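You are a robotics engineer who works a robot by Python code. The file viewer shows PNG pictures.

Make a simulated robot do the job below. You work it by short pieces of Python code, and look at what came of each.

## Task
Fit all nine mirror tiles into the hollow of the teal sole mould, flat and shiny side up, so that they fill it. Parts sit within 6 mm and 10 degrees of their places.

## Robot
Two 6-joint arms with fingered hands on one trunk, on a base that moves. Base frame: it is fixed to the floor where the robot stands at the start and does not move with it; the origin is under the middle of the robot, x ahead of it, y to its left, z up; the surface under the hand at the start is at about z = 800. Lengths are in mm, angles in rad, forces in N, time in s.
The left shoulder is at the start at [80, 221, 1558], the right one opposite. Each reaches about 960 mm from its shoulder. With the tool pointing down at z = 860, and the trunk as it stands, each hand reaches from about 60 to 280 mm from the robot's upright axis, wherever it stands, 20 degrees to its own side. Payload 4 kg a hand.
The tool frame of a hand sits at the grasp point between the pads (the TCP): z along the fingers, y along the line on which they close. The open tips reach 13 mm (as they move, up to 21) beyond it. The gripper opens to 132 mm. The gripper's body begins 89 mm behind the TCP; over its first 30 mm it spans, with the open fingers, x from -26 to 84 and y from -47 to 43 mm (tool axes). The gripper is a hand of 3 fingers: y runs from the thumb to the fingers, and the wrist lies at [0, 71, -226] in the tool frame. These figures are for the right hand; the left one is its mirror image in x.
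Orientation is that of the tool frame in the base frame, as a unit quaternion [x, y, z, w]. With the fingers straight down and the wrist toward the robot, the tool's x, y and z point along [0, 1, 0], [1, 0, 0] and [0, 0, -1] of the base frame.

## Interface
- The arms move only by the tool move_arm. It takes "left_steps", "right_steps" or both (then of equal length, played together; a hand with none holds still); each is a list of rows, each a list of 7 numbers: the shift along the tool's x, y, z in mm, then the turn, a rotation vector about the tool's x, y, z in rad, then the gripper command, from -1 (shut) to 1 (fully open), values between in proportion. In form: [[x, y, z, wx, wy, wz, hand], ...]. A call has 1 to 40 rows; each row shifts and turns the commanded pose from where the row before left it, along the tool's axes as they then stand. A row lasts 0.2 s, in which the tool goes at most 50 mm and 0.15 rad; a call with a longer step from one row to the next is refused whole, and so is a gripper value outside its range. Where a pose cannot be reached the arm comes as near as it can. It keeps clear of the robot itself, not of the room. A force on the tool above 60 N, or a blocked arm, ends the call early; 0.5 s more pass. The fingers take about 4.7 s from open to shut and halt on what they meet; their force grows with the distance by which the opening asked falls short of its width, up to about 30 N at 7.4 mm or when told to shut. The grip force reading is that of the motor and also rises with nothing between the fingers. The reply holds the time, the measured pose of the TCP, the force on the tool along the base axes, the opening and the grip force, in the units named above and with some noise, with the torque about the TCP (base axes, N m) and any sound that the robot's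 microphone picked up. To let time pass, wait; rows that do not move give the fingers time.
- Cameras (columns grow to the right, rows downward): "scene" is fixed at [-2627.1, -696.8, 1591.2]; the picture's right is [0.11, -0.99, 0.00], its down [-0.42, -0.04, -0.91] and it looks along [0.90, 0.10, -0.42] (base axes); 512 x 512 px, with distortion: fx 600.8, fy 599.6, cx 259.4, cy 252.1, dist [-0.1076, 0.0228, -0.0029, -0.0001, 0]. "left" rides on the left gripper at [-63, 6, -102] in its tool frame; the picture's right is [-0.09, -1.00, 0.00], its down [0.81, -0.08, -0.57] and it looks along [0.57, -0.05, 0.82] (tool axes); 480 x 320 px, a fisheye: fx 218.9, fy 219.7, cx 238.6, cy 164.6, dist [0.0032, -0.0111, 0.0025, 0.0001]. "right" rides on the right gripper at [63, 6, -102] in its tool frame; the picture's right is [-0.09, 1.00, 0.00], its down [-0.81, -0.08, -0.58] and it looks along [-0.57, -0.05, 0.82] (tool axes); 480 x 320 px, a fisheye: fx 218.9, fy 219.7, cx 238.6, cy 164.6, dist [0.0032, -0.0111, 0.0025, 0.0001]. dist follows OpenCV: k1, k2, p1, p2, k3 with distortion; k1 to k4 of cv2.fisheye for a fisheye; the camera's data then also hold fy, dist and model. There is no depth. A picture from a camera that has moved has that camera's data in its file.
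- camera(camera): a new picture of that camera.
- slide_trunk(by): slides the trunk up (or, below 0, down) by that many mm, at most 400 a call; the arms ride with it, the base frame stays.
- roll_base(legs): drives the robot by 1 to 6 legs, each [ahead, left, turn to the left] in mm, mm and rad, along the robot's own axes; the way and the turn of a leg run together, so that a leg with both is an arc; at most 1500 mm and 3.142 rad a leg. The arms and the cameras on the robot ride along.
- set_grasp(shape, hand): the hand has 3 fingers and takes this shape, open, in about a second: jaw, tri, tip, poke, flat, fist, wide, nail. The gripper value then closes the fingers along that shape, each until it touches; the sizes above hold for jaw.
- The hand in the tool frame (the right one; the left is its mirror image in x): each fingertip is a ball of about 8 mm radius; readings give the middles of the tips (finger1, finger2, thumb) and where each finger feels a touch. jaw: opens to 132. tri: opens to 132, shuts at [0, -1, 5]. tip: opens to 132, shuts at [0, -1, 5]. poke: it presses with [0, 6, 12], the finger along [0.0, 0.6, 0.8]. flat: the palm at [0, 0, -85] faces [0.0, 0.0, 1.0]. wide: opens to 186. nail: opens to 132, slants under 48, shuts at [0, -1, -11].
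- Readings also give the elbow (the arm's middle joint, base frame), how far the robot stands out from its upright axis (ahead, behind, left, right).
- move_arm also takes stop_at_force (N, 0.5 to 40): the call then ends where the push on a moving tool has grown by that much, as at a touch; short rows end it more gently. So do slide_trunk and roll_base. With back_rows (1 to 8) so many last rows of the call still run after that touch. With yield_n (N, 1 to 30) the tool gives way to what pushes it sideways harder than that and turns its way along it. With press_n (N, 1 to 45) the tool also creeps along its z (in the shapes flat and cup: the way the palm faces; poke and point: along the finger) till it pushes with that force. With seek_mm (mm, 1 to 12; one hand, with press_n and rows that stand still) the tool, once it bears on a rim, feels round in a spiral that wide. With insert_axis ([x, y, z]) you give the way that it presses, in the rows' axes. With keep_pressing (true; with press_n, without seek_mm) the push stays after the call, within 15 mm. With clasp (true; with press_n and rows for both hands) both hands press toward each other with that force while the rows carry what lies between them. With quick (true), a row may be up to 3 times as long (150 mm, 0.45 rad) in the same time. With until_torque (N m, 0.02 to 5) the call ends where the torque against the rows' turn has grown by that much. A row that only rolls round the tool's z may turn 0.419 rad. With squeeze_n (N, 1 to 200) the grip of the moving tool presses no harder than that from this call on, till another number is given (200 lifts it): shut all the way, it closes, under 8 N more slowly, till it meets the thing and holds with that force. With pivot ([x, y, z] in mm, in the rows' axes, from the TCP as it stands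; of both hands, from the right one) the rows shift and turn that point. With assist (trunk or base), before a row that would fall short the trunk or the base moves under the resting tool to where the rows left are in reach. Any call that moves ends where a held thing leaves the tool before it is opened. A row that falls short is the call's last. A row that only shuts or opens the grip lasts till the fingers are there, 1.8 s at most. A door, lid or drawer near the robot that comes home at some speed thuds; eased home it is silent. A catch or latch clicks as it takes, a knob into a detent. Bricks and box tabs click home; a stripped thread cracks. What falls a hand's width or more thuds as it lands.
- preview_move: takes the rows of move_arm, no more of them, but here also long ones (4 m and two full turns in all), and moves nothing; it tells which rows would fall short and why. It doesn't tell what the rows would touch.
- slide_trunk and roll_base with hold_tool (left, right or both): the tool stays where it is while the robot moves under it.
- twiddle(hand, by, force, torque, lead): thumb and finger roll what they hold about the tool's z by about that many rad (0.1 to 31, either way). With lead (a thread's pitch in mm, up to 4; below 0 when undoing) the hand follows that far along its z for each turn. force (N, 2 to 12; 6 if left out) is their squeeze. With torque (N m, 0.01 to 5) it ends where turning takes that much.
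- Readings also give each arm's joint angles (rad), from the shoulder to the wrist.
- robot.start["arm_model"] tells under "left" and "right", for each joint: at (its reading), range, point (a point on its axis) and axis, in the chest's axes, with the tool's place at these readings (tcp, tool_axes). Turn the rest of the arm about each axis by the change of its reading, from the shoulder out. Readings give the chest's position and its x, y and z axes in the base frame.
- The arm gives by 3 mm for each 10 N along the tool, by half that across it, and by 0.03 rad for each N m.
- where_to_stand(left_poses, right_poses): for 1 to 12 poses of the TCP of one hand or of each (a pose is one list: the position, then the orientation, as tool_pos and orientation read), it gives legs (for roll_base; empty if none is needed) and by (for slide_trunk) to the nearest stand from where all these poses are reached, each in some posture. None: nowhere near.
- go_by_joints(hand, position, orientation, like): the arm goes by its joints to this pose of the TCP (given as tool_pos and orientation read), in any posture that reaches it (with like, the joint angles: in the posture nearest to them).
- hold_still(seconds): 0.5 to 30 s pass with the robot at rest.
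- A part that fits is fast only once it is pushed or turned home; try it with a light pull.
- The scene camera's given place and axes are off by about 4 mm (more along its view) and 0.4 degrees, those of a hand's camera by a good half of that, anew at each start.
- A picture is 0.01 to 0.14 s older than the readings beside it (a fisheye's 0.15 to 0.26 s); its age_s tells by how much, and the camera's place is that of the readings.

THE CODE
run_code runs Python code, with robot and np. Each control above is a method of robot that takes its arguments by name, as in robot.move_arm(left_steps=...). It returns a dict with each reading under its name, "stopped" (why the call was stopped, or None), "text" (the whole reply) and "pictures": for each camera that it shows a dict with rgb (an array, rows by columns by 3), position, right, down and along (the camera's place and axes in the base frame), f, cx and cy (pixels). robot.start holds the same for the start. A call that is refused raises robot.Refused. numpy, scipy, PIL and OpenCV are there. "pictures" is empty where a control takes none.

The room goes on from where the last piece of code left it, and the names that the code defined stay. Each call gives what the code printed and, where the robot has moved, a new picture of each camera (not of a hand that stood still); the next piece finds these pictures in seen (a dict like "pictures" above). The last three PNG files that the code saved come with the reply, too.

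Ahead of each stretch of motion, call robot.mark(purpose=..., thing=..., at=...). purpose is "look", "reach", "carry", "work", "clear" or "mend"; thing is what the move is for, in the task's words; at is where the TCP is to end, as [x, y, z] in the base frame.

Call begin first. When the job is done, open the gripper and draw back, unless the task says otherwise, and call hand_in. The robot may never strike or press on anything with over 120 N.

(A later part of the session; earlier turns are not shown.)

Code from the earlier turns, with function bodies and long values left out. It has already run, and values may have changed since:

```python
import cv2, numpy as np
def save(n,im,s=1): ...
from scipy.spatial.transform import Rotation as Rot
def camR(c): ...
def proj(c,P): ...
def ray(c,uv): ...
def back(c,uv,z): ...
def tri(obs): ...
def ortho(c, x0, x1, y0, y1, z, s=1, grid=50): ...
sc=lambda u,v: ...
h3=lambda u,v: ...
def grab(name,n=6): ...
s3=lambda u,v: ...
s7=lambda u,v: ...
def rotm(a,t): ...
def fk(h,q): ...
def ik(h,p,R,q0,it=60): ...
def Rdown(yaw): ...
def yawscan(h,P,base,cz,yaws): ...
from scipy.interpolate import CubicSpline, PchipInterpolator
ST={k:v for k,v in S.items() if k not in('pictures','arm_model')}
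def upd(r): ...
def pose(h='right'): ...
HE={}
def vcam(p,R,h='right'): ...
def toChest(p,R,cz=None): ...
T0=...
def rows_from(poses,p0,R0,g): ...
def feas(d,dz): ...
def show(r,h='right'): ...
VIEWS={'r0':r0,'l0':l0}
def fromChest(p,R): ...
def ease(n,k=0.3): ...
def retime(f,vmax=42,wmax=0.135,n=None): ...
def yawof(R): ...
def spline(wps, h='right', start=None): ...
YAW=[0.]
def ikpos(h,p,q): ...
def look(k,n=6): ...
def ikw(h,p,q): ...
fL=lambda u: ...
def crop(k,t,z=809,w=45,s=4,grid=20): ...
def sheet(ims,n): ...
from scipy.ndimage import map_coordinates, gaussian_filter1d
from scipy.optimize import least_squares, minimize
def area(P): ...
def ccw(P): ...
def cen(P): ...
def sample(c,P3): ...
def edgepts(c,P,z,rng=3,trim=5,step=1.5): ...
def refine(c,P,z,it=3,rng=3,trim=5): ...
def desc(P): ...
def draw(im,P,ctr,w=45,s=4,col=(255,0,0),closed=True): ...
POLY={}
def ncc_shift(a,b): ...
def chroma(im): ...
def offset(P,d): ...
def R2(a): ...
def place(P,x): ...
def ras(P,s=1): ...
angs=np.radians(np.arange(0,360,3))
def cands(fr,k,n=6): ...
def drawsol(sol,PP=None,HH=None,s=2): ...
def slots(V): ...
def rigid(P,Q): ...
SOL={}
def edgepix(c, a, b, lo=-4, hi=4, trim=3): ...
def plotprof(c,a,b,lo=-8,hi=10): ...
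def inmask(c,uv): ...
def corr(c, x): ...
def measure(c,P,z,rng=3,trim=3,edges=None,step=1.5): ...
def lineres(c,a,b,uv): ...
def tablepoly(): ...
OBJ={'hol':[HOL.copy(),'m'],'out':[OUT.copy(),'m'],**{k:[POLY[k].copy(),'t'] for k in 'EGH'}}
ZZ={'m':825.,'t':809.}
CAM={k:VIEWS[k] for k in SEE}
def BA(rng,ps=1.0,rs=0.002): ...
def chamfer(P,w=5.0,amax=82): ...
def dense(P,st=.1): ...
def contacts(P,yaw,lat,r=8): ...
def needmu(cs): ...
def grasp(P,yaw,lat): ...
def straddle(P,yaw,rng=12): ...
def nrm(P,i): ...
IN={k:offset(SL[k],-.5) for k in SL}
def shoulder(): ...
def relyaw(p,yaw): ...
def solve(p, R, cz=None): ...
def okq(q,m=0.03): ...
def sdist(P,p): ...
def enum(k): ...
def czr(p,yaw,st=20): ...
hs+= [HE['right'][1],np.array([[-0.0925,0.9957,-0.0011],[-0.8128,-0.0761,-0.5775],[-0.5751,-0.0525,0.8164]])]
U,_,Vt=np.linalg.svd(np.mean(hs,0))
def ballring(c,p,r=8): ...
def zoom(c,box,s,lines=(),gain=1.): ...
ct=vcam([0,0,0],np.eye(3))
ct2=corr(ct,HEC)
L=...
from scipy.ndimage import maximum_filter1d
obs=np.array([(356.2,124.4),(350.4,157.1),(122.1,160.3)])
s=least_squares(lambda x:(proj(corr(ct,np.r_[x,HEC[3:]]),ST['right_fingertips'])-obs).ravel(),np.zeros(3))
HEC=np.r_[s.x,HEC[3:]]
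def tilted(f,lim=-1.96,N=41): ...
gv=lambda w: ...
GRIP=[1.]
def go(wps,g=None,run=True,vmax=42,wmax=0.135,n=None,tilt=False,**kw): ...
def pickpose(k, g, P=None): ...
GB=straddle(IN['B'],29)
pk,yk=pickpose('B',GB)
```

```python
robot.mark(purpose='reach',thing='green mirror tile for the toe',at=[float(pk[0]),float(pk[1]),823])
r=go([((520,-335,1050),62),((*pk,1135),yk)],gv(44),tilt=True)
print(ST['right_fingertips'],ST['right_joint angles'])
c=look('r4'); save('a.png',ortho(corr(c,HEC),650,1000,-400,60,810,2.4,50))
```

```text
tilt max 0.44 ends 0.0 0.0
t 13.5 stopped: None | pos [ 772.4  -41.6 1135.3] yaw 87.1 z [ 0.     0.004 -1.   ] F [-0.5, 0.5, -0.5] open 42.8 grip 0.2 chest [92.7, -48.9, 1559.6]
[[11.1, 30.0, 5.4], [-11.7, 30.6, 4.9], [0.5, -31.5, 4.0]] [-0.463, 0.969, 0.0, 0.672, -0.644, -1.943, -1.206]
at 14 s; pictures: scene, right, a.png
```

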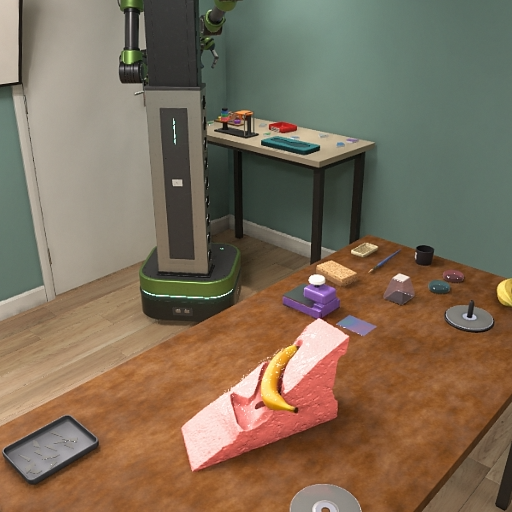

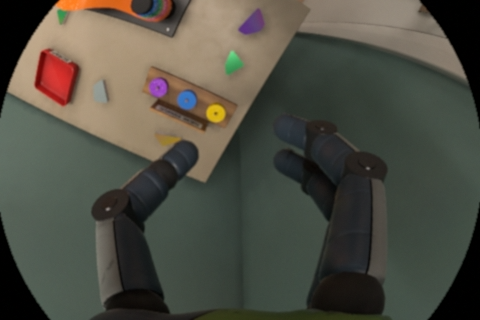

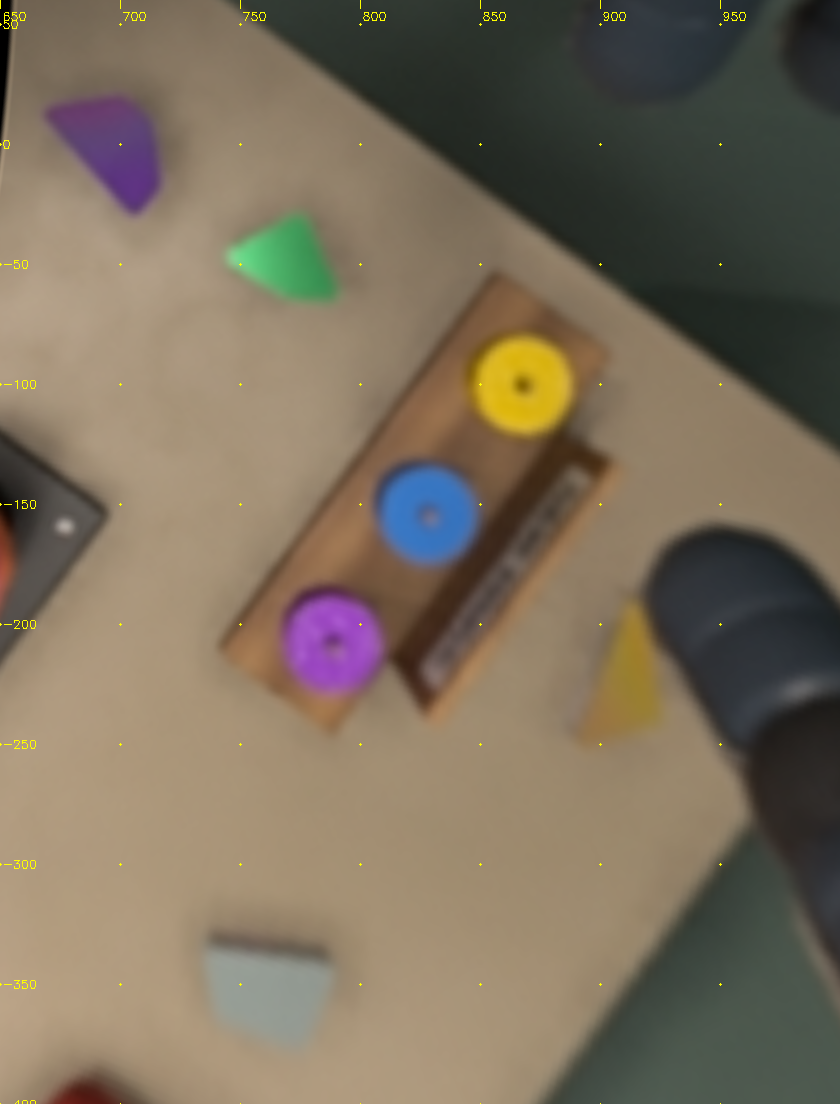

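```python
def fkrep(st):
    p=np.array(st['right_tool_pos']); R=Rot.from_quat(st['right_orientation']).as_matrix(); P,Q,_,_=fk('right',st['right_joint angles']); C=np.array(st['chest axes']).T; cp=np.array(st['chest position'])
    print('tool-FK(const chest)',(p-P-[91,-52,cp[2]]).round(1),Rot.from_matrix(R@Q.T).as_rotvec().round(4),'| chest',cp,Rot.from_matrix(C).as_rotvec().round(4),st['robot x, y, heading'],'left',st['left_tool_pos'])
for k in ('r2','r3','r4'): fkrep(VIEWS[k]['st'])
r=upd(robot.slide_trunk(by=-275,stop_at_force=None) if False else robot.slide_trunk(by=-275)); show(r); fkrep(ST)
c=look('r5'); save('a.png',ortho(corr(c,HEC),720,830,-100,10,810,9,10))
```

```text
tool-FK(const chest) [ 1.8 -2.4 -3.3] [ 0.0035  0.0028 -0.0031] | chest [  90.2  -53.  1558.3] [ 0.0012  0.0011 -0.0017] [89.0, -50.2, -0.001] left [445.4, 185.9, 1005.8]
tool-FK(const chest) [-0.1 -1.6 -3.5] [0.0037 0.0029 0.0001] | chest [  91.1  -51.7 1559.6] [ 0.0003  0.0006 -0.0017] [88.9, -50.2, -0.001] left [444.8, 185.6, 1005.8]
tool-FK(const chest) [ 3.2 -2.3 -5.3] [ 0.0019  0.0062 -0.0017] | chest [  92.7  -48.9 1559.6] [-0.0007  0.0021 -0.0017] [88.9, -50.2, -0.001] left [445.6, 186.9, 1005.3]
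t 17.5 stopped: None | pos [771.5 -41.6 861.2] yaw 87.1 z [ 0.     0.002 -1.   ] F [0.6, -0.1, -0.4] open 42.8 grip 0.0 chest [91.6, -49.4, 1283.4]
tool-FK(const chest) [ 2.4 -2.2 -3.2] [ 0.0003  0.0054 -0.0017] | chest [  91.6  -49.4 1283.4] [-0.0008  0.0021 -0.0017] [89.0, -50.2, -0.001] left [445.1, 187.4, 732.4]
at 18 s; pictures: scene, right, left, a.png
```

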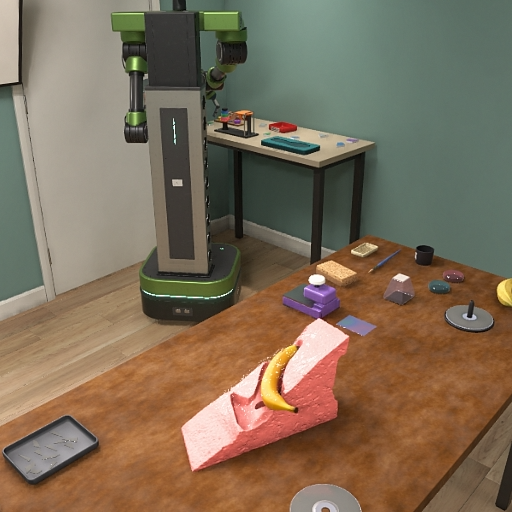

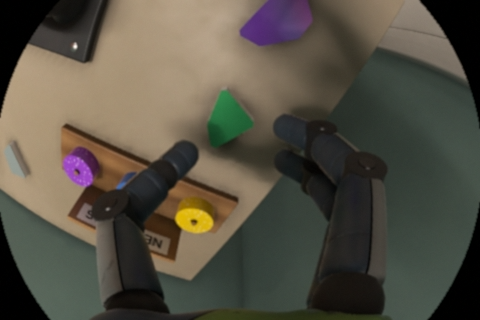

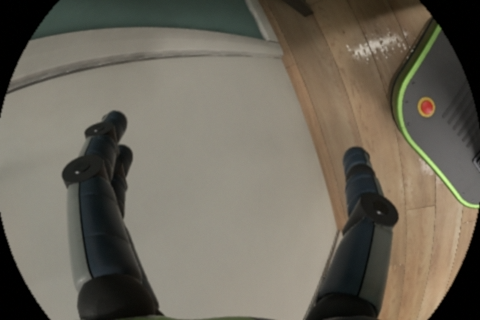

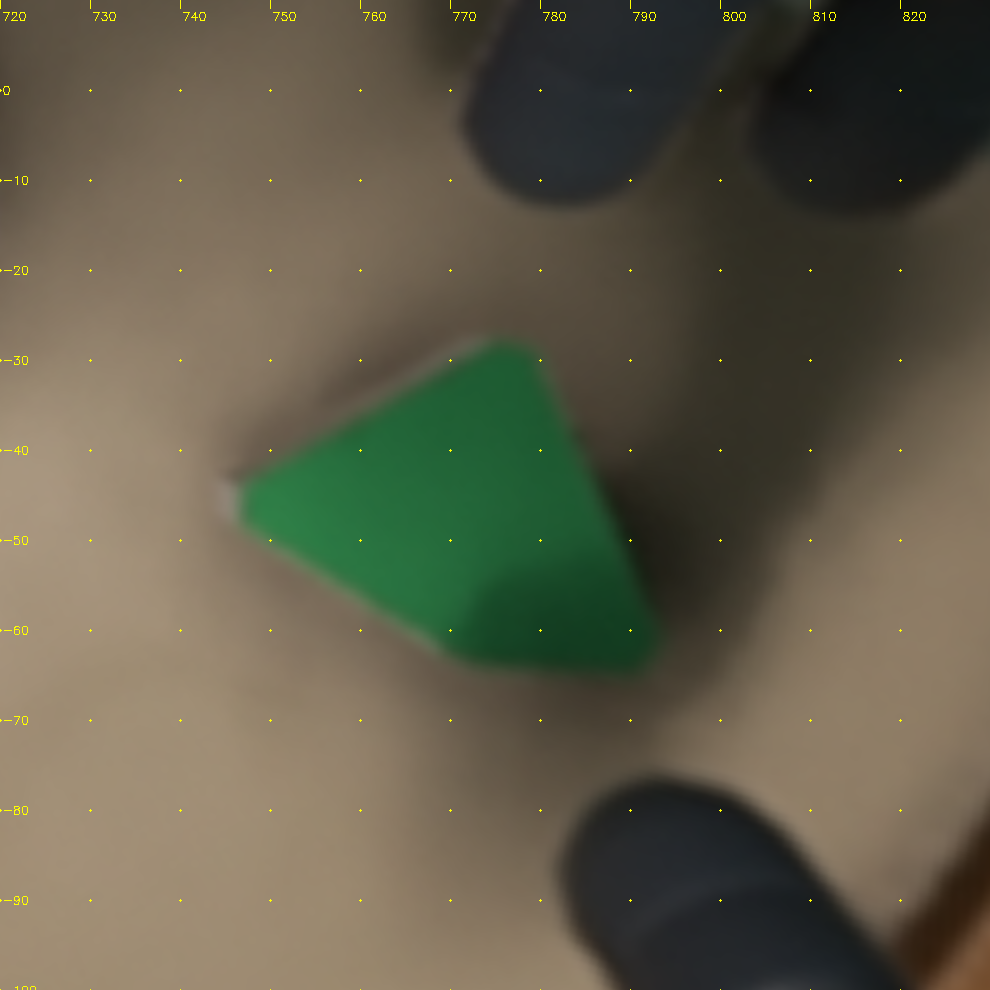

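```python
def coarse(c,P,z,rng=12,rot=(0,)):
    # search a shift (and turn) that puts the outline on colour edges
    ct_=cen(P); w=60; im=crop(c,tuple(ct_),z,w,2,0).astype(np.float32); im=np.log(im+8); im=np.concatenate([2*(im-im.mean(-1,keepdims=True)),.5*im.mean(-1,keepdims=True)],-1); im=cv2.GaussianBlur(im,(0,0),1); best=(-1,)
    sh=np.stack(np.meshgrid(np.arange(-rng,rng+.1,.5),np.arange(-rng,rng+.1,.5)),-1).reshape(-1,2)
    for a in rot:
        Q=(P-ct_)@R2(np.radians(a)).T; sc_=0
        for i in range(len(Q)):
            A,B=Q[i],Q[(i+1)%len(Q)]; L=np.linalg.norm(B-A); t=(B-A)/L; n=np.array([t[1],-t[0]]); X=A+np.arange(.2*L,.8*L,2)[:,None]*t
            def at(Y): Y=Y[None]+sh[:,None]; return im[np.clip(((w-Y[...,1])*2).round().astype(int),0,239),np.clip(((w+Y[...,0])*2).round().astype(int),0,239)]
            sc_=sc_+np.sqrt(np.linalg.norm((at(X+n)-at(X-n)).mean(1),axis=-1))*L
        j=sc_.argmax()
        if sc_[j]>best[0]: best=(sc_[j],Q+ct_+sh[j])
    return best[1]
def meas(k,t,z=810,P=None,rng=12):
    c=corr(VIEWS[k],HEC); P=POLY[t] if P is None else P
    return refine(c,coarse(c,P,z,rng,(-3,0,3)),z,rng=2,trim=4)
for k in ('r4','r5'):
    for z in (806,810,814):
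        P=meas(k,'B',z); print(k,z,cen(P).round(1),desc(P))
ct2=corr(vcam([0,0,0],np.eye(3)),HEC)
save('a.png',zoom(VIEWS['r5'],(150,75,330,205),7,[(ballring(ct2,p),(0,255,0)) for p in ST['right_fingertips']],1.6))
for t in 'AIC':
    P=meas('r4',t,810,rng=8); print(t,cen(P).round(1),desc(P)); POLY[t]=P
```

```text
r4 806 [769.9 -48.9] <62> 33.1 <150> 24.2 <64> 42.1 <85> 40.2  area 1041
r4 810 [769.3 -48.8] <62> 32.7 <150> 24.0 <64> 41.7 <85> 39.9  area 1022
r4 814 [768.7 -48.6] <62> 32.5 <150> 23.7 <64> 41.3 <85> 39.5  area 1003
r5 806 [773.8 -48.5] <61> 35.7 <152> 23.2 <63> 43.8 <84> 41.3  area 1095
r5 810 [772.1 -48. ] <61> 34.8 <152> 22.7 <63> 42.8 <85> 40.2  area 1040
r5 814 [770.3 -47.5] <61> 33.9 <152> 22.0 <63> 41.7 <84> 39.2  area 987
A [696.6  -0.5] <82> 17.4 <133> 27.3 <142> 16.6 <126> 38.0 <57> 61.8  area 1448
I [ 911.2 -224.4] <50> 43.8 <96> 60.1 <34> 78.0  area 1310
C [ 761.8 -353.8] <122> 39.5 <91> 39.8 <74> 58.3 <72> 30.0  area 1616
at 18 s; pictures: a.png
```

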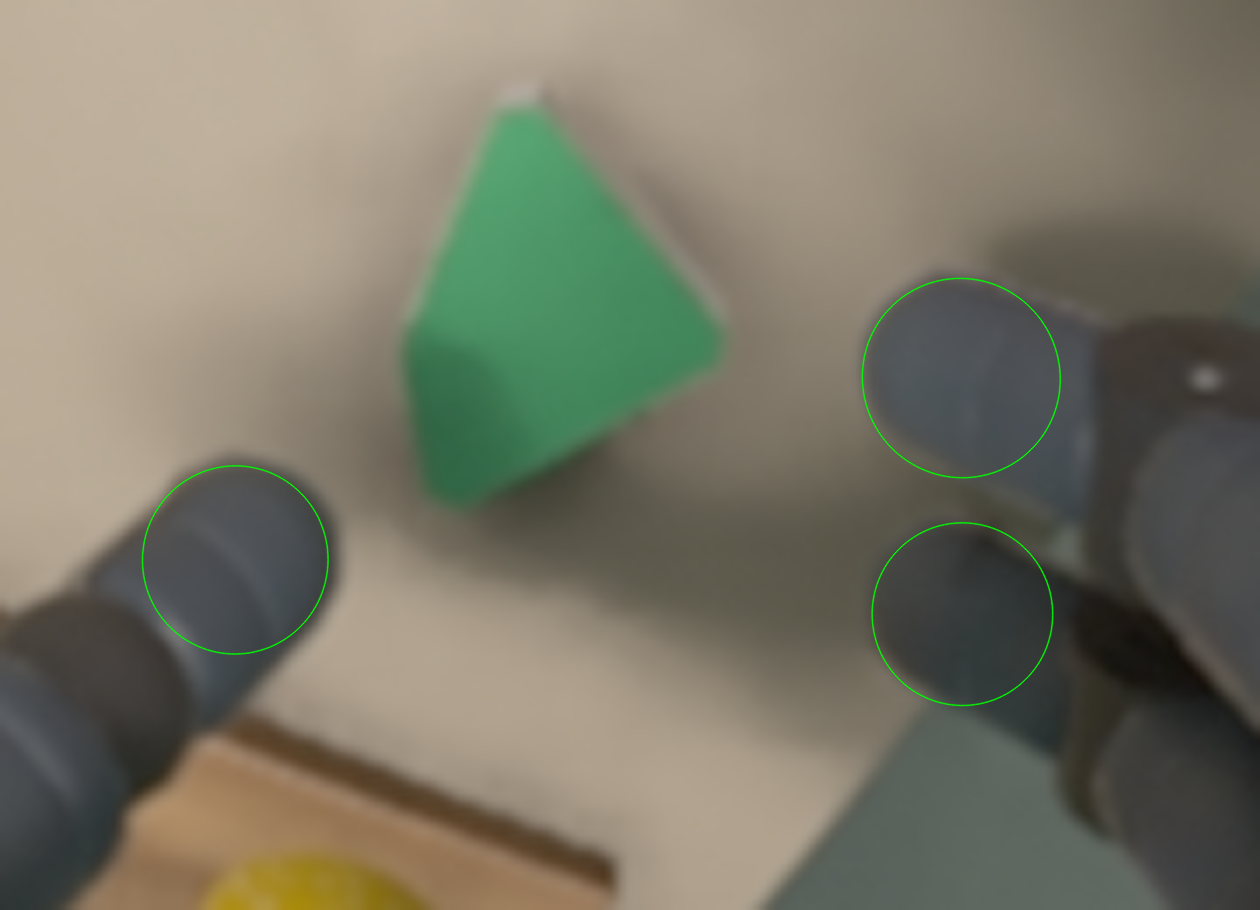

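```python
def toolfromcam(c):
    R=camR(c).T@HE['right'][1]; return c['position']-R@HE['right'][0],R
def adopt(c):
    p,R=toolfromcam(c); ST['right_tool_pos']=p.round(2).tolist(); ST['right_orientation']=Rot.from_matrix(R).as_quat().tolist()
def contacts(P,yaw,lat):
    c=cen(P); a=np.radians(yaw); ey=np.array([np.cos(a),np.sin(a)]); ex=np.array([-ey[1],ey[0]]); D=dense(chamfer(P,4.5,88))-c; X=D@ex-lat; Y=D@ey; out=[]
    for x0,sg,r in ((11.7,1,7.9),(-11.7,1,7.9),(0,-1,8.7)):
        ok=abs(X-x0)<r
        if not ok.any(): return None
        h=np.where(ok,sg*Y+np.sqrt(np.maximum(r*r-(X-x0)**2,0)),-1e9); j=h.argmax(); out.append((np.array([x0,sg*h[j]]),np.array([X[j],Y[j]])))
    return out,c,ex,ey
def fkpos(): return (fk('right',ST['right_joint angles'])[0]+[91,-52,0]).round(1)
POLY['B']=meas('r5','B',811.5); adopt(VIEWS['r5']); print(pose()[0],fkpos())
g=straddle(POLY['B'],86); print(g)
r=go([((*g['tcp'],836),86),((*g['tcp'],821),86)],vmax=14); print(fkpos(),ST['right_joint angles'])
c=look('r6'); print(toolfromcam(c)[0])
save('a.png',zoom(c,(150,85,330,215),7,[(proj(corr(c,HEC),np.c_[dense(POLY['B'],3),811.5+0*dense(POLY['B'],3)[:,0]]),(255,0,0))],1.6))
```

```text
[770.74 -40.38 860.77] [ 769.1  -39.4 -419. ]
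{'tcp': array([773.25827647, -48.68322227]), 'w': np.float64(30.335886201318942), 'dif': np.float64(-0.06917396879174831), 'mu': 0.15625, 'balls': [array([763.16560019, -25.28884913]), array([786.5134243 , -26.85214515]), array([771.60728422, -72.29351145])], 'yaw': 86, 'lat': np.float64(-1.9000000000000359)}
t 19.7 stopped: None | pos [773.8 -51.3 819.6] yaw 86.2 z [ 0.004  0.002 -1.   ] F [-0.8, -0.4, 0.3] open 42.8 grip 0.1 chest [91.7, -49.5, 1283.4]
[ 770.9  -49.5 -460. ] [-0.449, 0.983, 0.0, 0.524, -0.621, -1.834, -1.121]
[772.6361709  -52.70880397 819.06921893]
at 20 s; pictures: scene, right, a.png
```

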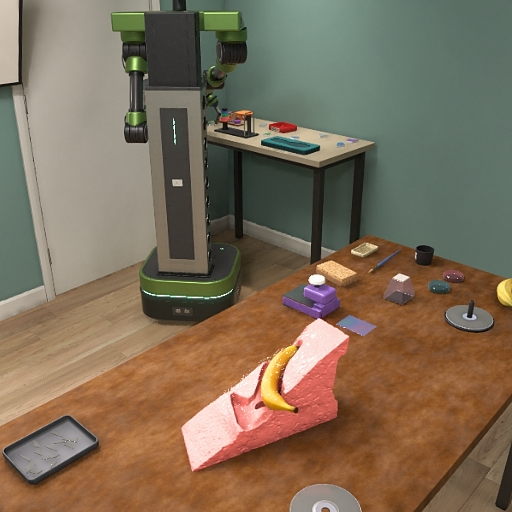

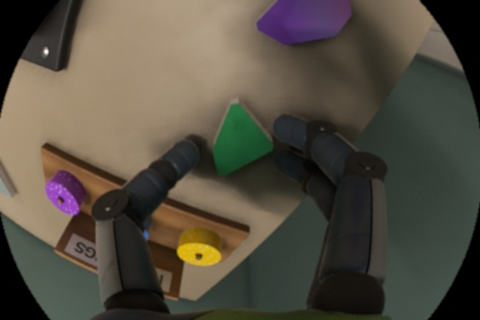

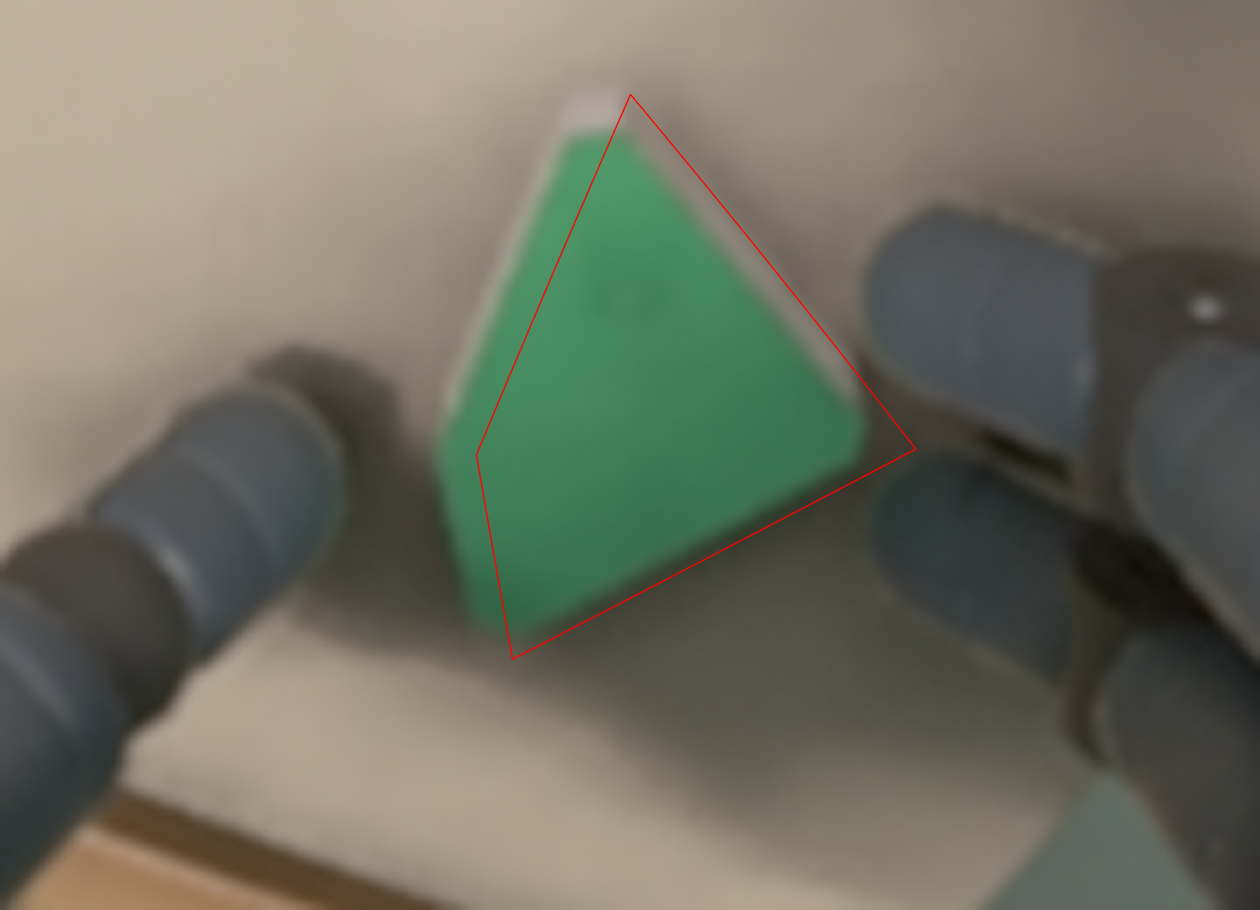

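```python
def tcam(c):
    # camera in the hand frame: origin TCP, X = tool y, Y = tool x, Z up
    d=corr(vcam([0,0,0],Rdown(0)),HEC); d['rgb']=c['rgb']; d['rgbf']=c['rgbf']; return d
def tohand(P,p,yaw): return (P-np.array(p[:2]))@R2(np.radians(yaw))
P6=tohand(POLY['B'],g['tcp'],86)
for h in (-7,-8,-9,-10):
    c=tcam(VIEWS['r6']); P=refine(c,coarse(c,P6,h,5),h,rng=1.5,trim=4); print(h,cen(P).round(2),desc(P))
    c=tcam(VIEWS['r5']); P=refine(c,coarse(c,P6+[-8,-3],h-41,5),h-41,rng=1.5,trim=4); print('   ',cen(P).round(2),desc(P))
r=upd(robot.move_arm(right_steps=[[0,0,0.7,0,0,0,GRIP[0]]]*14,stop_at_force=2)); print(r['text']); print(fkpos())
c=look('r7')
```

```text
-7 [1.75 2.44] <61> 35.3 <149> 20.9 <66> 41.7 <84> 39.6  area 1010
    [-7.29 -0.67] <61> 34.2 <152> 22.2 <63> 42.0 <84> 39.6  area 1004
-8 [1.69 1.84] <61> 35.5 <150> 21.3 <65> 42.1 <84> 39.9  area 1028
    [-7.39 -1.12] <61> 34.4 <152> 22.4 <63> 42.3 <84> 39.8  area 1017
-9 [1.64 1.26] <61> 35.8 <150> 21.5 <65> 42.5 <84> 40.2  area 1046
    [-7.51 -1.56] <61> 34.6 <152> 22.7 <62> 42.6 <85> 40.0  area 1031
-10 [1.59 0.69] <61> 36.2 <150> 21.6 <65> 42.9 <84> 40.6  area 1065
    [-7.59 -1.98] <61> 35.0 <152> 22.5 <63> 42.7 <85> 40.3  area 1044
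t: 22.6
left_tool_pos: [445.5, 186.9, 730.5]
left_orientation: [0.554, 0.784, 0.208, 0.188]
left_force: [-0.2, 0.5, 1.1]
left_ft_torque: [-0.01, -0.01, 0.0]
left_opening: 131.9
left_grip_force: 0.1
left_shape: jaw
left_fingertips: [[-11.8, 73.0, 5.0], [11.6, 74.3, 5.1], [-0.4, -74.9, 4.2]]
left_joint angles: [0.051, -0.457, 0.0, 2.224, 0.099, -1.873, 0.293]
left_elbow: [36.8, 163.8, 928.3]
right_tool_pos: [773.6, -51.1, 815.2]
right_orientation: [0.033, 0.999, 0.001, 0.001]
right_force: [0.6, 0.0, 0.2]
right_ft_torque: [0.0, 0.02, -0.01]
right_opening: 43.5
right_grip_force: 0.0
right_shape: jaw
right_fingertips: [[11.1, 30.0, 5.4], [-11.7, 30.6, 4.9], [0.5, -31.5, 4.0]]
right_touch: [[13.5, 30.3, 16.3], -, -]
right_joint angles: [-0.449, 0.995, 0.0, 0.485, -0.616, -1.813, -1.105]
right_elbow: [471.4, -125.8, 1107.9]
right joints allow a turn about the tool's z of: [0.0, -1.745]
trunk travel left (down, up): [-536.0, 304.0]
robot x, y, heading: [89.0, -50.2, -0.001]
stands out: [741.0, 290.0, 297.0, 315.0]
chest position: [91.7, -49.4, 1283.3]
chest axes: [[1.0, -0.0017, -0.0022], [0.0017, 1.0, -0.0008], [0.0022, 0.0008, 1.0]]
stopped in row 12 (right hand): the force on the tool changed by as much as was asked; the commanded pose now lies on the row's line, as far along as the tool got
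[ 770.9  -49.2 -465.1]
at 23 s; pictures: scene, right
```

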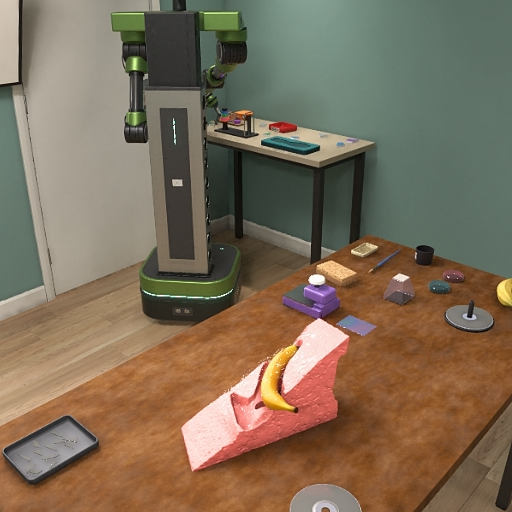

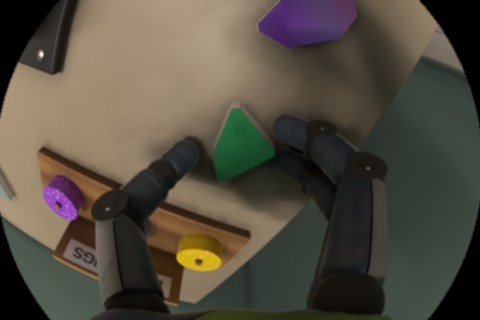

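```python
c=tcam(VIEWS['r7']); print(c['position'])
save('a.png',ortho(c,-35,35,-30,40,-13.4,14,5))
def prof(c,a,b,n=80):
    X=np.linspace(a,b,n); return X,sample(c,X)
P=refine(c,coarse(c,P6,-4,5),-4,rng=1.5,trim=4); print(P.round(1))
for k,t,i in [('r2','H',1),('r3','H',1),('r1','G',3),('r3','G',3),('r0','E',3)]:
    cc=CAM[k]; Q=OBJ[t][0]; m=(Q[i]+Q[(i+1)%len(Q)])/2; e=(Q[(i+1)%len(Q)]-Q[i])
    zs=np.arange(4,-16,-1.); V=np.mean([sample(cc,np.c_[np.tile(m+e*f,(len(zs),1)),ZZ['t']+zs]) for f in np.linspace(-.25,.25,15)],0)
    print(k,t); print(' z',zs.astype(int)); print(' L',V.mean(1).round().astype(int)); print(' R-B',(V[:,0]-V[:,2]).round().astype(int))
```

```text
[  7.43919833  66.31845287 103.94973266]
[[  2.1  29.2]
 [-14.5  -2.5]
 [-13.7 -24.1]
 [ 24.4  -4.6]]
r2 H
 z [  4   3   2   1   0  -1  -2  -3  -4  -5  -6  -7  -8  -9 -10 -11 -12 -13 -14 -15]
 L [ 85  88  92  99 106 113 120 125 128 129 128 124 119 112 104  96  88  82  77  74]
 R-B [-21 -18 -14 -10  -6  -2   1   4   7   9  11  12  13  15  16  17  18  19  20  20]
r3 H
 z [  4   3   2   1   0  -1  -2  -3  -4  -5  -6  -7  -8  -9 -10 -11 -12 -13 -14 -15]
 L [112 115 119 126 134 142 149 153 155 156 155 152 149 146 143 140 138 137 136 136]
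 R-B [-24 -20 -15 -10  -4   1   6  10  14  17  20  22  25  28  31  33  36  38  39  41]
r1 G
 z [  4   3   2   1   0  -1  -2  -3  -4  -5  -6  -7  -8  -9 -10 -11 -12 -13 -14 -15]
 L [ 84  85  88  91  96 101 105 108 110 111 111 109 107 104 100  97  94  92  91  91]
 R-B [-73 -64 -54 -43 -31 -19 -10  -1   5   9  13  15  17  19  21  22  24  25  26  27]
r3 G
 z [  4   3   2   1   0  -1  -2  -3  -4  -5  -6  -7  -8  -9 -10 -11 -12 -13 -14 -15]
 L [103 104 107 112 120 128 135 139 142 142 142 140 138 136 134 133 132 131 132 132]
 R-B [-86 -75 -62 -48 -33 -19  -7   3  10  15  20  23  26  28  31  34  36  38  40  41]
r0 E
 z [  4   3   2   1   0  -1  -2  -3  -4  -5  -6  -7  -8  -9 -10 -11 -12 -13 -14 -15]
 L [119 119 121 125 131 137 142 145 145 143 140 135 129 123 117 113 114 118 124 130]
 R-B [-74 -62 -48 -34 -20  -7   3  12  18  22  25  27  28  30  32  33  35  37  39  41]
at 23 s; pictures: a.png
```

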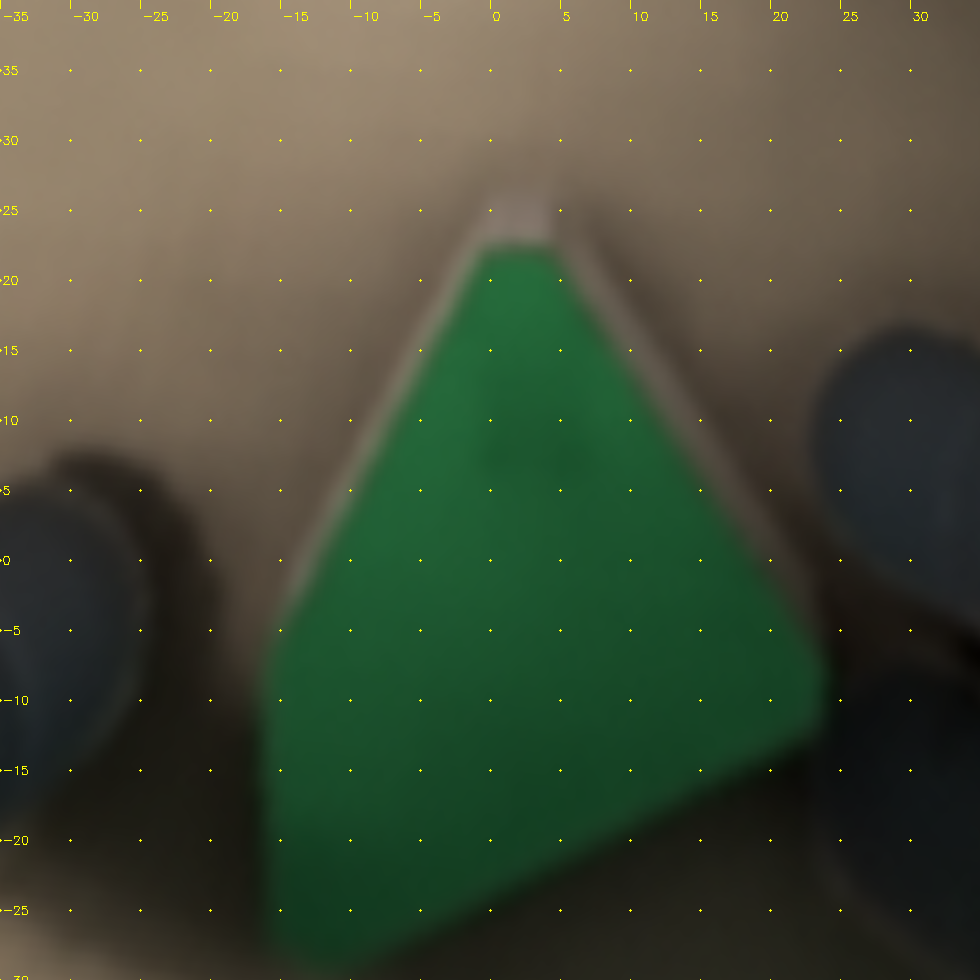

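```python
P=refine(c,P,-3.5,rng=1.5,trim=4); g=straddle(P,0); print(g,desc(P))
def hrow(X,Y,Z,dyaw=0,g=None):
    # step in the hand frame (X = tool y, Y = tool x, Z up)
    return [float(Y),float(X),float(-Z),0.,0.,float(-np.radians(dyaw)),GRIP[0] if g is None else g]
def rep(r):
    show(r); print('  tips',ST['right_fingertips'],'touch',r.get('right_touch'),'fk',fkpos(), [l for l in r['text'].split('\n') if 'sound' in l or 'heard' in l])
X,Y=g['tcp']
r=upd(robot.move_arm(right_steps=[hrow(X/2,Y/2,2),hrow(X/2,Y/2,1),hrow(0,0,0,g=gv(16)),hrow(0,0,0,g=gv(16))],squeeze_n=6)); GRIP[0]=gv(16); rep(r)
c=look('r8'); save('a.png',ortho(tcam(c),-40,40,-35,35,-6.5,12,5))
```

```text
{'tcp': array([ 1.06106117, -1.48858527]), 'w': np.float64(31.305913841105493), 'dif': np.float64(0.04698988707623286), 'mu': 0.234375, 'balls': [array([24.23751304, 10.21141473]), array([ 24.19052315, -13.18858527]), array([-23.09189575,  -1.48858527])], 'yaw': 0, 'lat': np.float64(-2.100000000000035)} <61> 35.7 <150> 21.5 <65> 42.6 <84> 40.3  area 1043
t 24.2 stopped: None | pos [774.7 -49.8 817. ] yaw 86.2 z [ 0.002  0.002 -1.   ] F [-0.4, -1.2, -1.0] open 26.4 grip 5.3 chest [91.8, -49.4, 1283.4]
  tips [[12.3, 22.8, 4.8], [-12.4, 19.6, 4.7], [0.0, -21.6, 3.3]] touch [[8.4, 16.4, 4.9], [-4.8, 17.7, 4.6], [-1.3, -14.0, 4.0]] fk [ 771.9  -48.  -462.1] []
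at 24 s; pictures: scene, right, a.png
```

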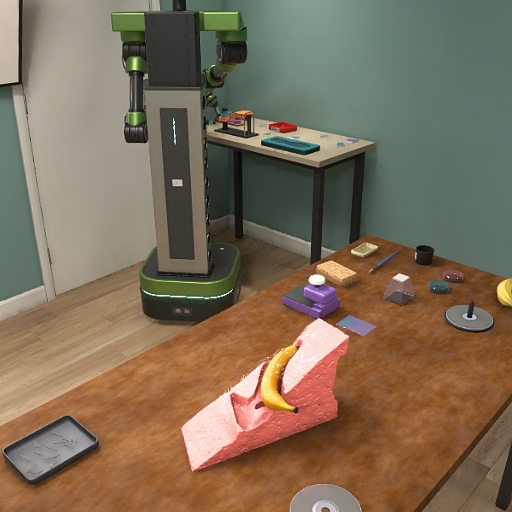

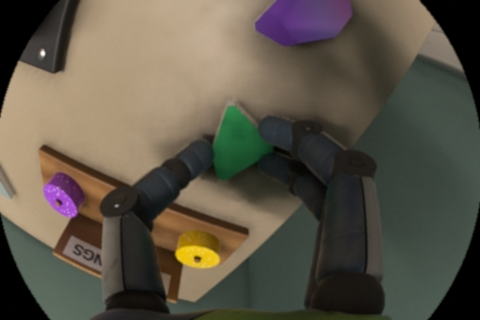

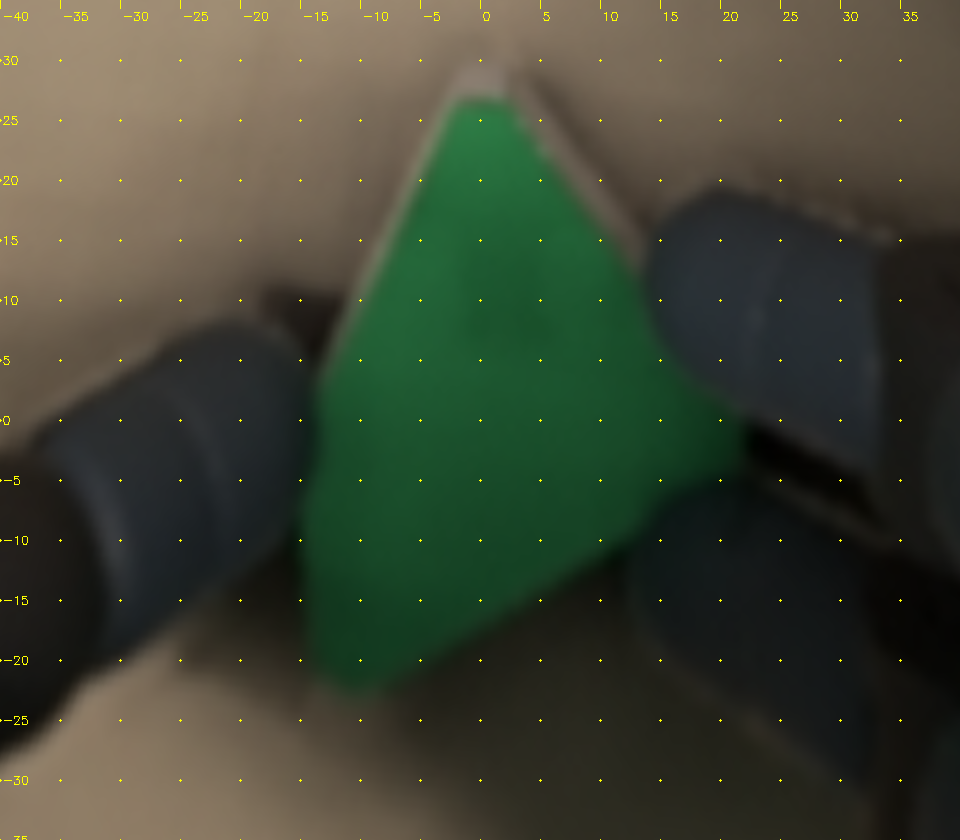

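```python
robot.mark(purpose='carry',thing='green mirror tile for the toe',at=[253,-611,840])
r=upd(robot.slide_trunk(by=175)); rep(r)
c=look('r9'); save('a.png',ortho(tcam(c),-40,40,-35,35,-6.5,12,5))
```

```text
t 26.5 stopped: the held thing left the tool; the commanded pose is now the measured one | pos [774.4 -49.  946.7] yaw 86.2 z [-0.    -0.002 -1.   ] F [-0.4, 0.3, 1.6] open 18.4 grip 6.1 chest [91.5, -49.8, 1415.7]
  tips [[11.8, 14.0, 4.0], [-11.9, 14.1, 3.9], [-0.6, -12.4, 1.3]] touch None fk [ 771.1  -48.6 -466.3] []
at 27 s; pictures: scene, right, left, a.png
```

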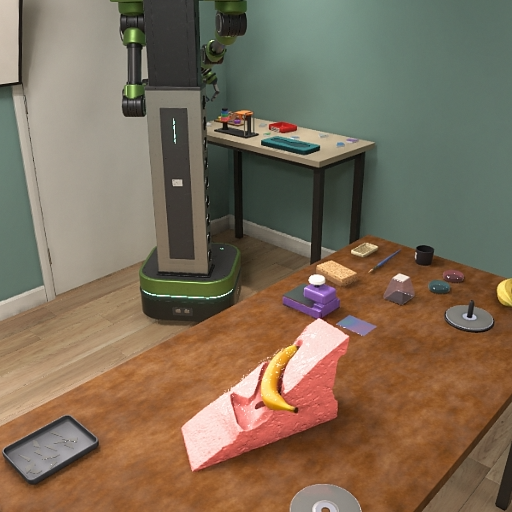

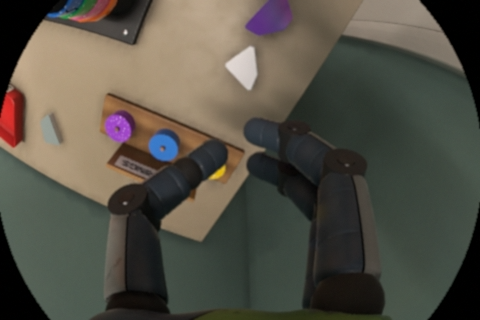

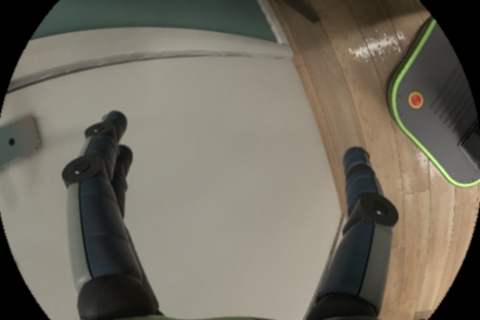

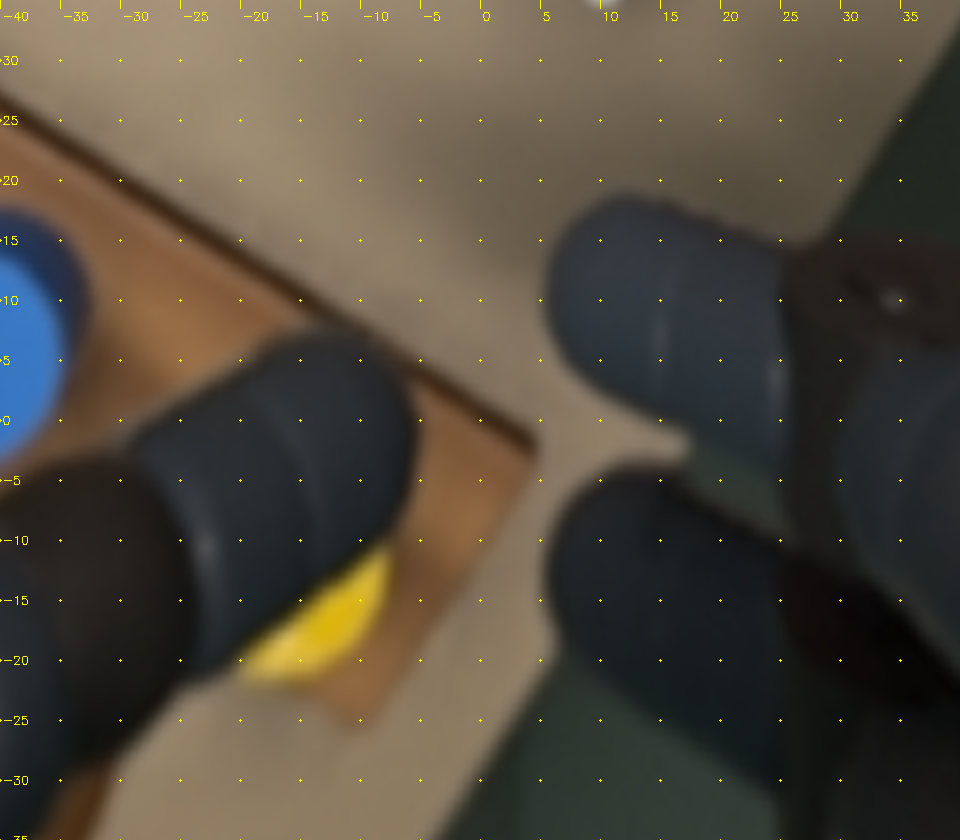

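```python
print(r['text'])
c=corr(VIEWS['r9'],HEC); T0['B']=(770,-40)
save('a.png',ortho(c,640,860,-140,50,811.5,5,10))
PA=meas('r9','A',811.5,rng=6); print(cen(PA),cen(POLY['A']))
```

```text
t: 26.5
left_tool_pos: [443.2, 187.6, 859.5]
left_orientation: [0.554, 0.784, 0.208, 0.188]
left_force: [-0.1, -0.3, 0.3]
left_ft_torque: [0.0, 0.02, -0.03]
left_opening: 131.9
left_grip_force: 0.1
left_shape: jaw
left_fingertips: [[-11.8, 73.0, 5.0], [11.6, 74.3, 5.1], [-0.4, -74.9, 4.2]]
left_joint angles: [0.052, -0.459, 0.0, 2.215, 0.099, -1.864, 0.291]
left_elbow: [41.7, 161.1, 1063.2]
right_tool_pos: [774.4, -49.0, 946.7]
right_orientation: [0.033, 0.999, -0.001, 0.0]
right_force: [-0.4, 0.3, 1.6]
right_ft_torque: [0.01, -0.03, 0.01]
right_opening: 18.4
right_grip_force: 6.1
right_shape: jaw
right_fingertips: [[11.8, 14.0, 4.0], [-11.9, 14.1, 3.9], [-0.6, -12.4, 1.3]]
right_joint angles: [-0.45, 1.011, 0.0, 0.449, -0.614, -1.801, -1.093]
right_elbow: [475.5, -123.7, 1249.9]
trunk travel left (down, up): [-660.0, 180.0]
robot x, y, heading: [88.9, -50.2, -0.001]
stands out: [742.0, 290.0, 298.0, 315.0]
chest position: [91.5, -49.8, 1415.7]
chest axes: [[1.0, -0.0018, -0.002], [0.0018, 1.0, -0.0009], [0.002, 0.0009, 1.0]]
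stopped: the held thing left the tool; the commanded pose is now the measured one
[698.31032554  -0.06615598] [696.6466613   -0.54127567]
at 27 s; pictures: a.png
```

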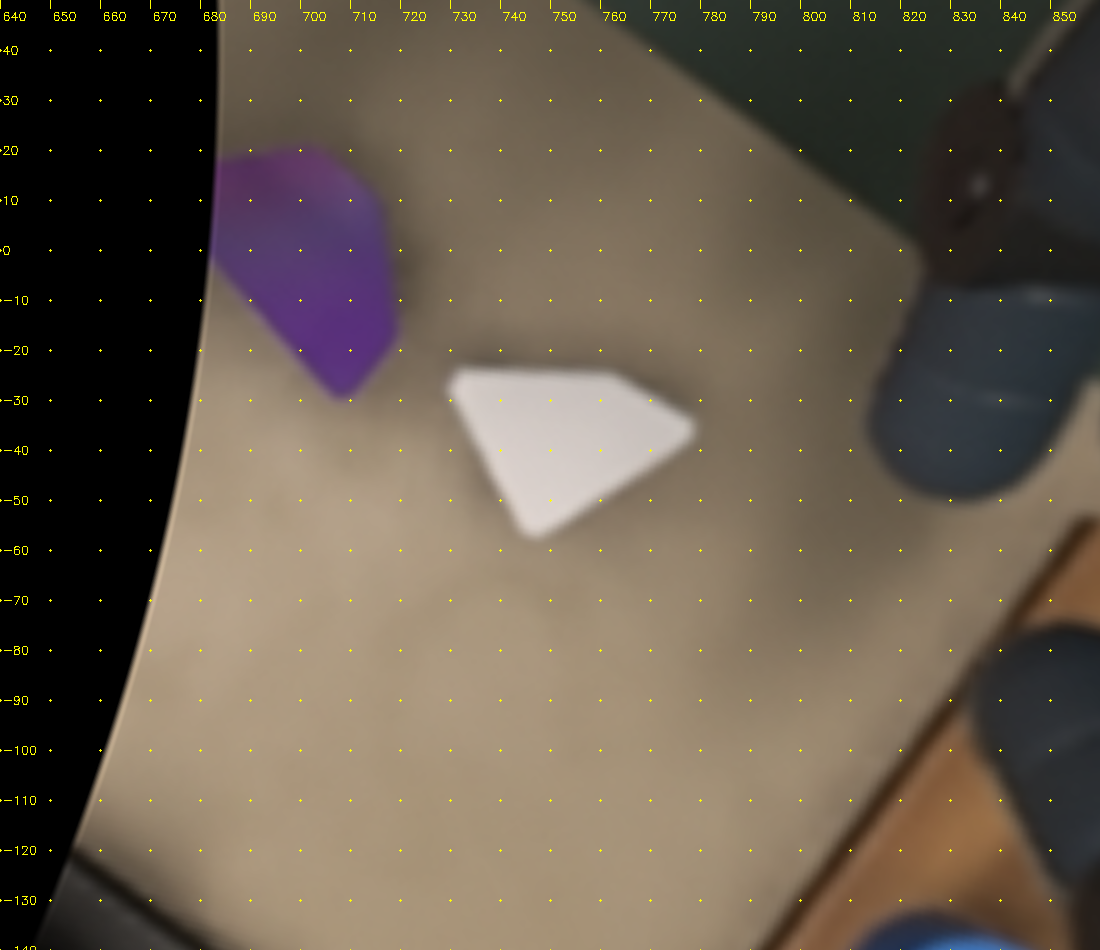

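```python
robot.mark(purpose='mend',thing='green mirror tile, lying back side up',at=[748,-41,815])
r=upd(robot.set_grasp(shape='tip',hand='right')); GRIP[0]=1.; rep(r)
c=look('r10')
PB=refine(corr(c,HEC),coarse(corr(c,HEC),ccw([(727,-23.3),(745.5,-59.5),(782,-35.5),(762,-24.3)]),811.5,5),811.5,rng=2,trim=4); print(PB.round(1),desc(PB))
```

```text
t 27.7 stopped: None | pos [774.8 -49.3 948.3] yaw 86.2 z [ 0.002 -0.    -1.   ] F [-0.1, 0.5, -0.3] open 131.4 grip 0.0 chest [92.7, -49.1, 1406.4]
  tips [[12.6, 70.0, 7.2], [-12.2, 69.6, 6.7], [0.3, -70.2, 6.0]] touch None fk [ 771.7  -48.2 -457. ] []
[[727.5 -23.5]
 [744.4 -58.8]
 [779.7 -35.3]
 [760.6 -24.4]] <63> 39.1 <82> 42.4 <63> 21.9 <152> 33.1  area 991
at 28 s; pictures: scene, right
```

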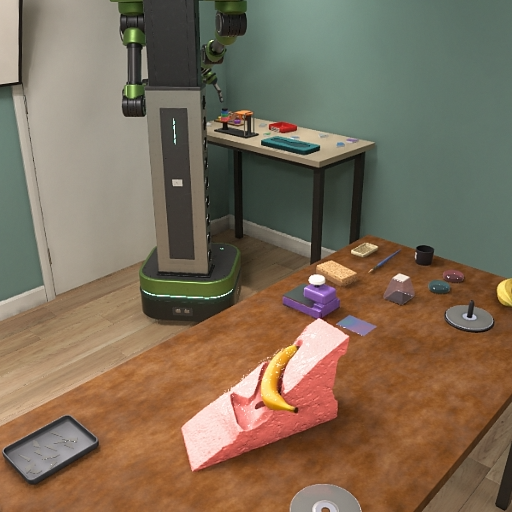

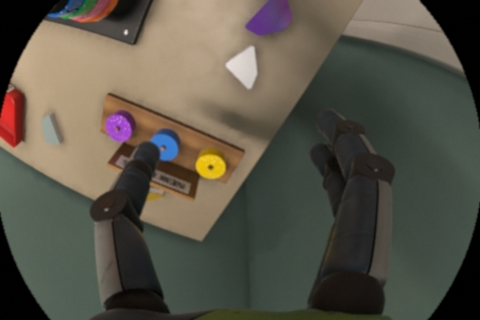

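```python
r=go([((740,-42,940),84)],gv(48),n=8); 
r=upd(robot.move_arm(right_steps=[hrow(0,0,0)])); rep(r)
c=look('r11')
```

```text
t 29.8 stopped: None | pos [738.4 -41.8 938.2] yaw 84.3 z [ 0.002 -0.    -1.   ] F [0.6, -0.4, -0.2] open 48.6 grip 0.0 chest [92.6, -49.1, 1406.4]
t 30.0 stopped: None | pos [738.4 -41.7 938.1] yaw 84.3 z [ 0.002 -0.    -1.   ] F [-0.7, -0.1, 0.3] open 48.6 grip 0.0 chest [92.6, -49.1, 1406.4]
  tips [[12.0, 31.7, 5.1], [-11.5, 33.3, 4.5], [-0.6, -33.3, 4.0]] touch None fk [ 735.3  -41.3 -466. ] []
at 30 s; pictures: scene, right
```

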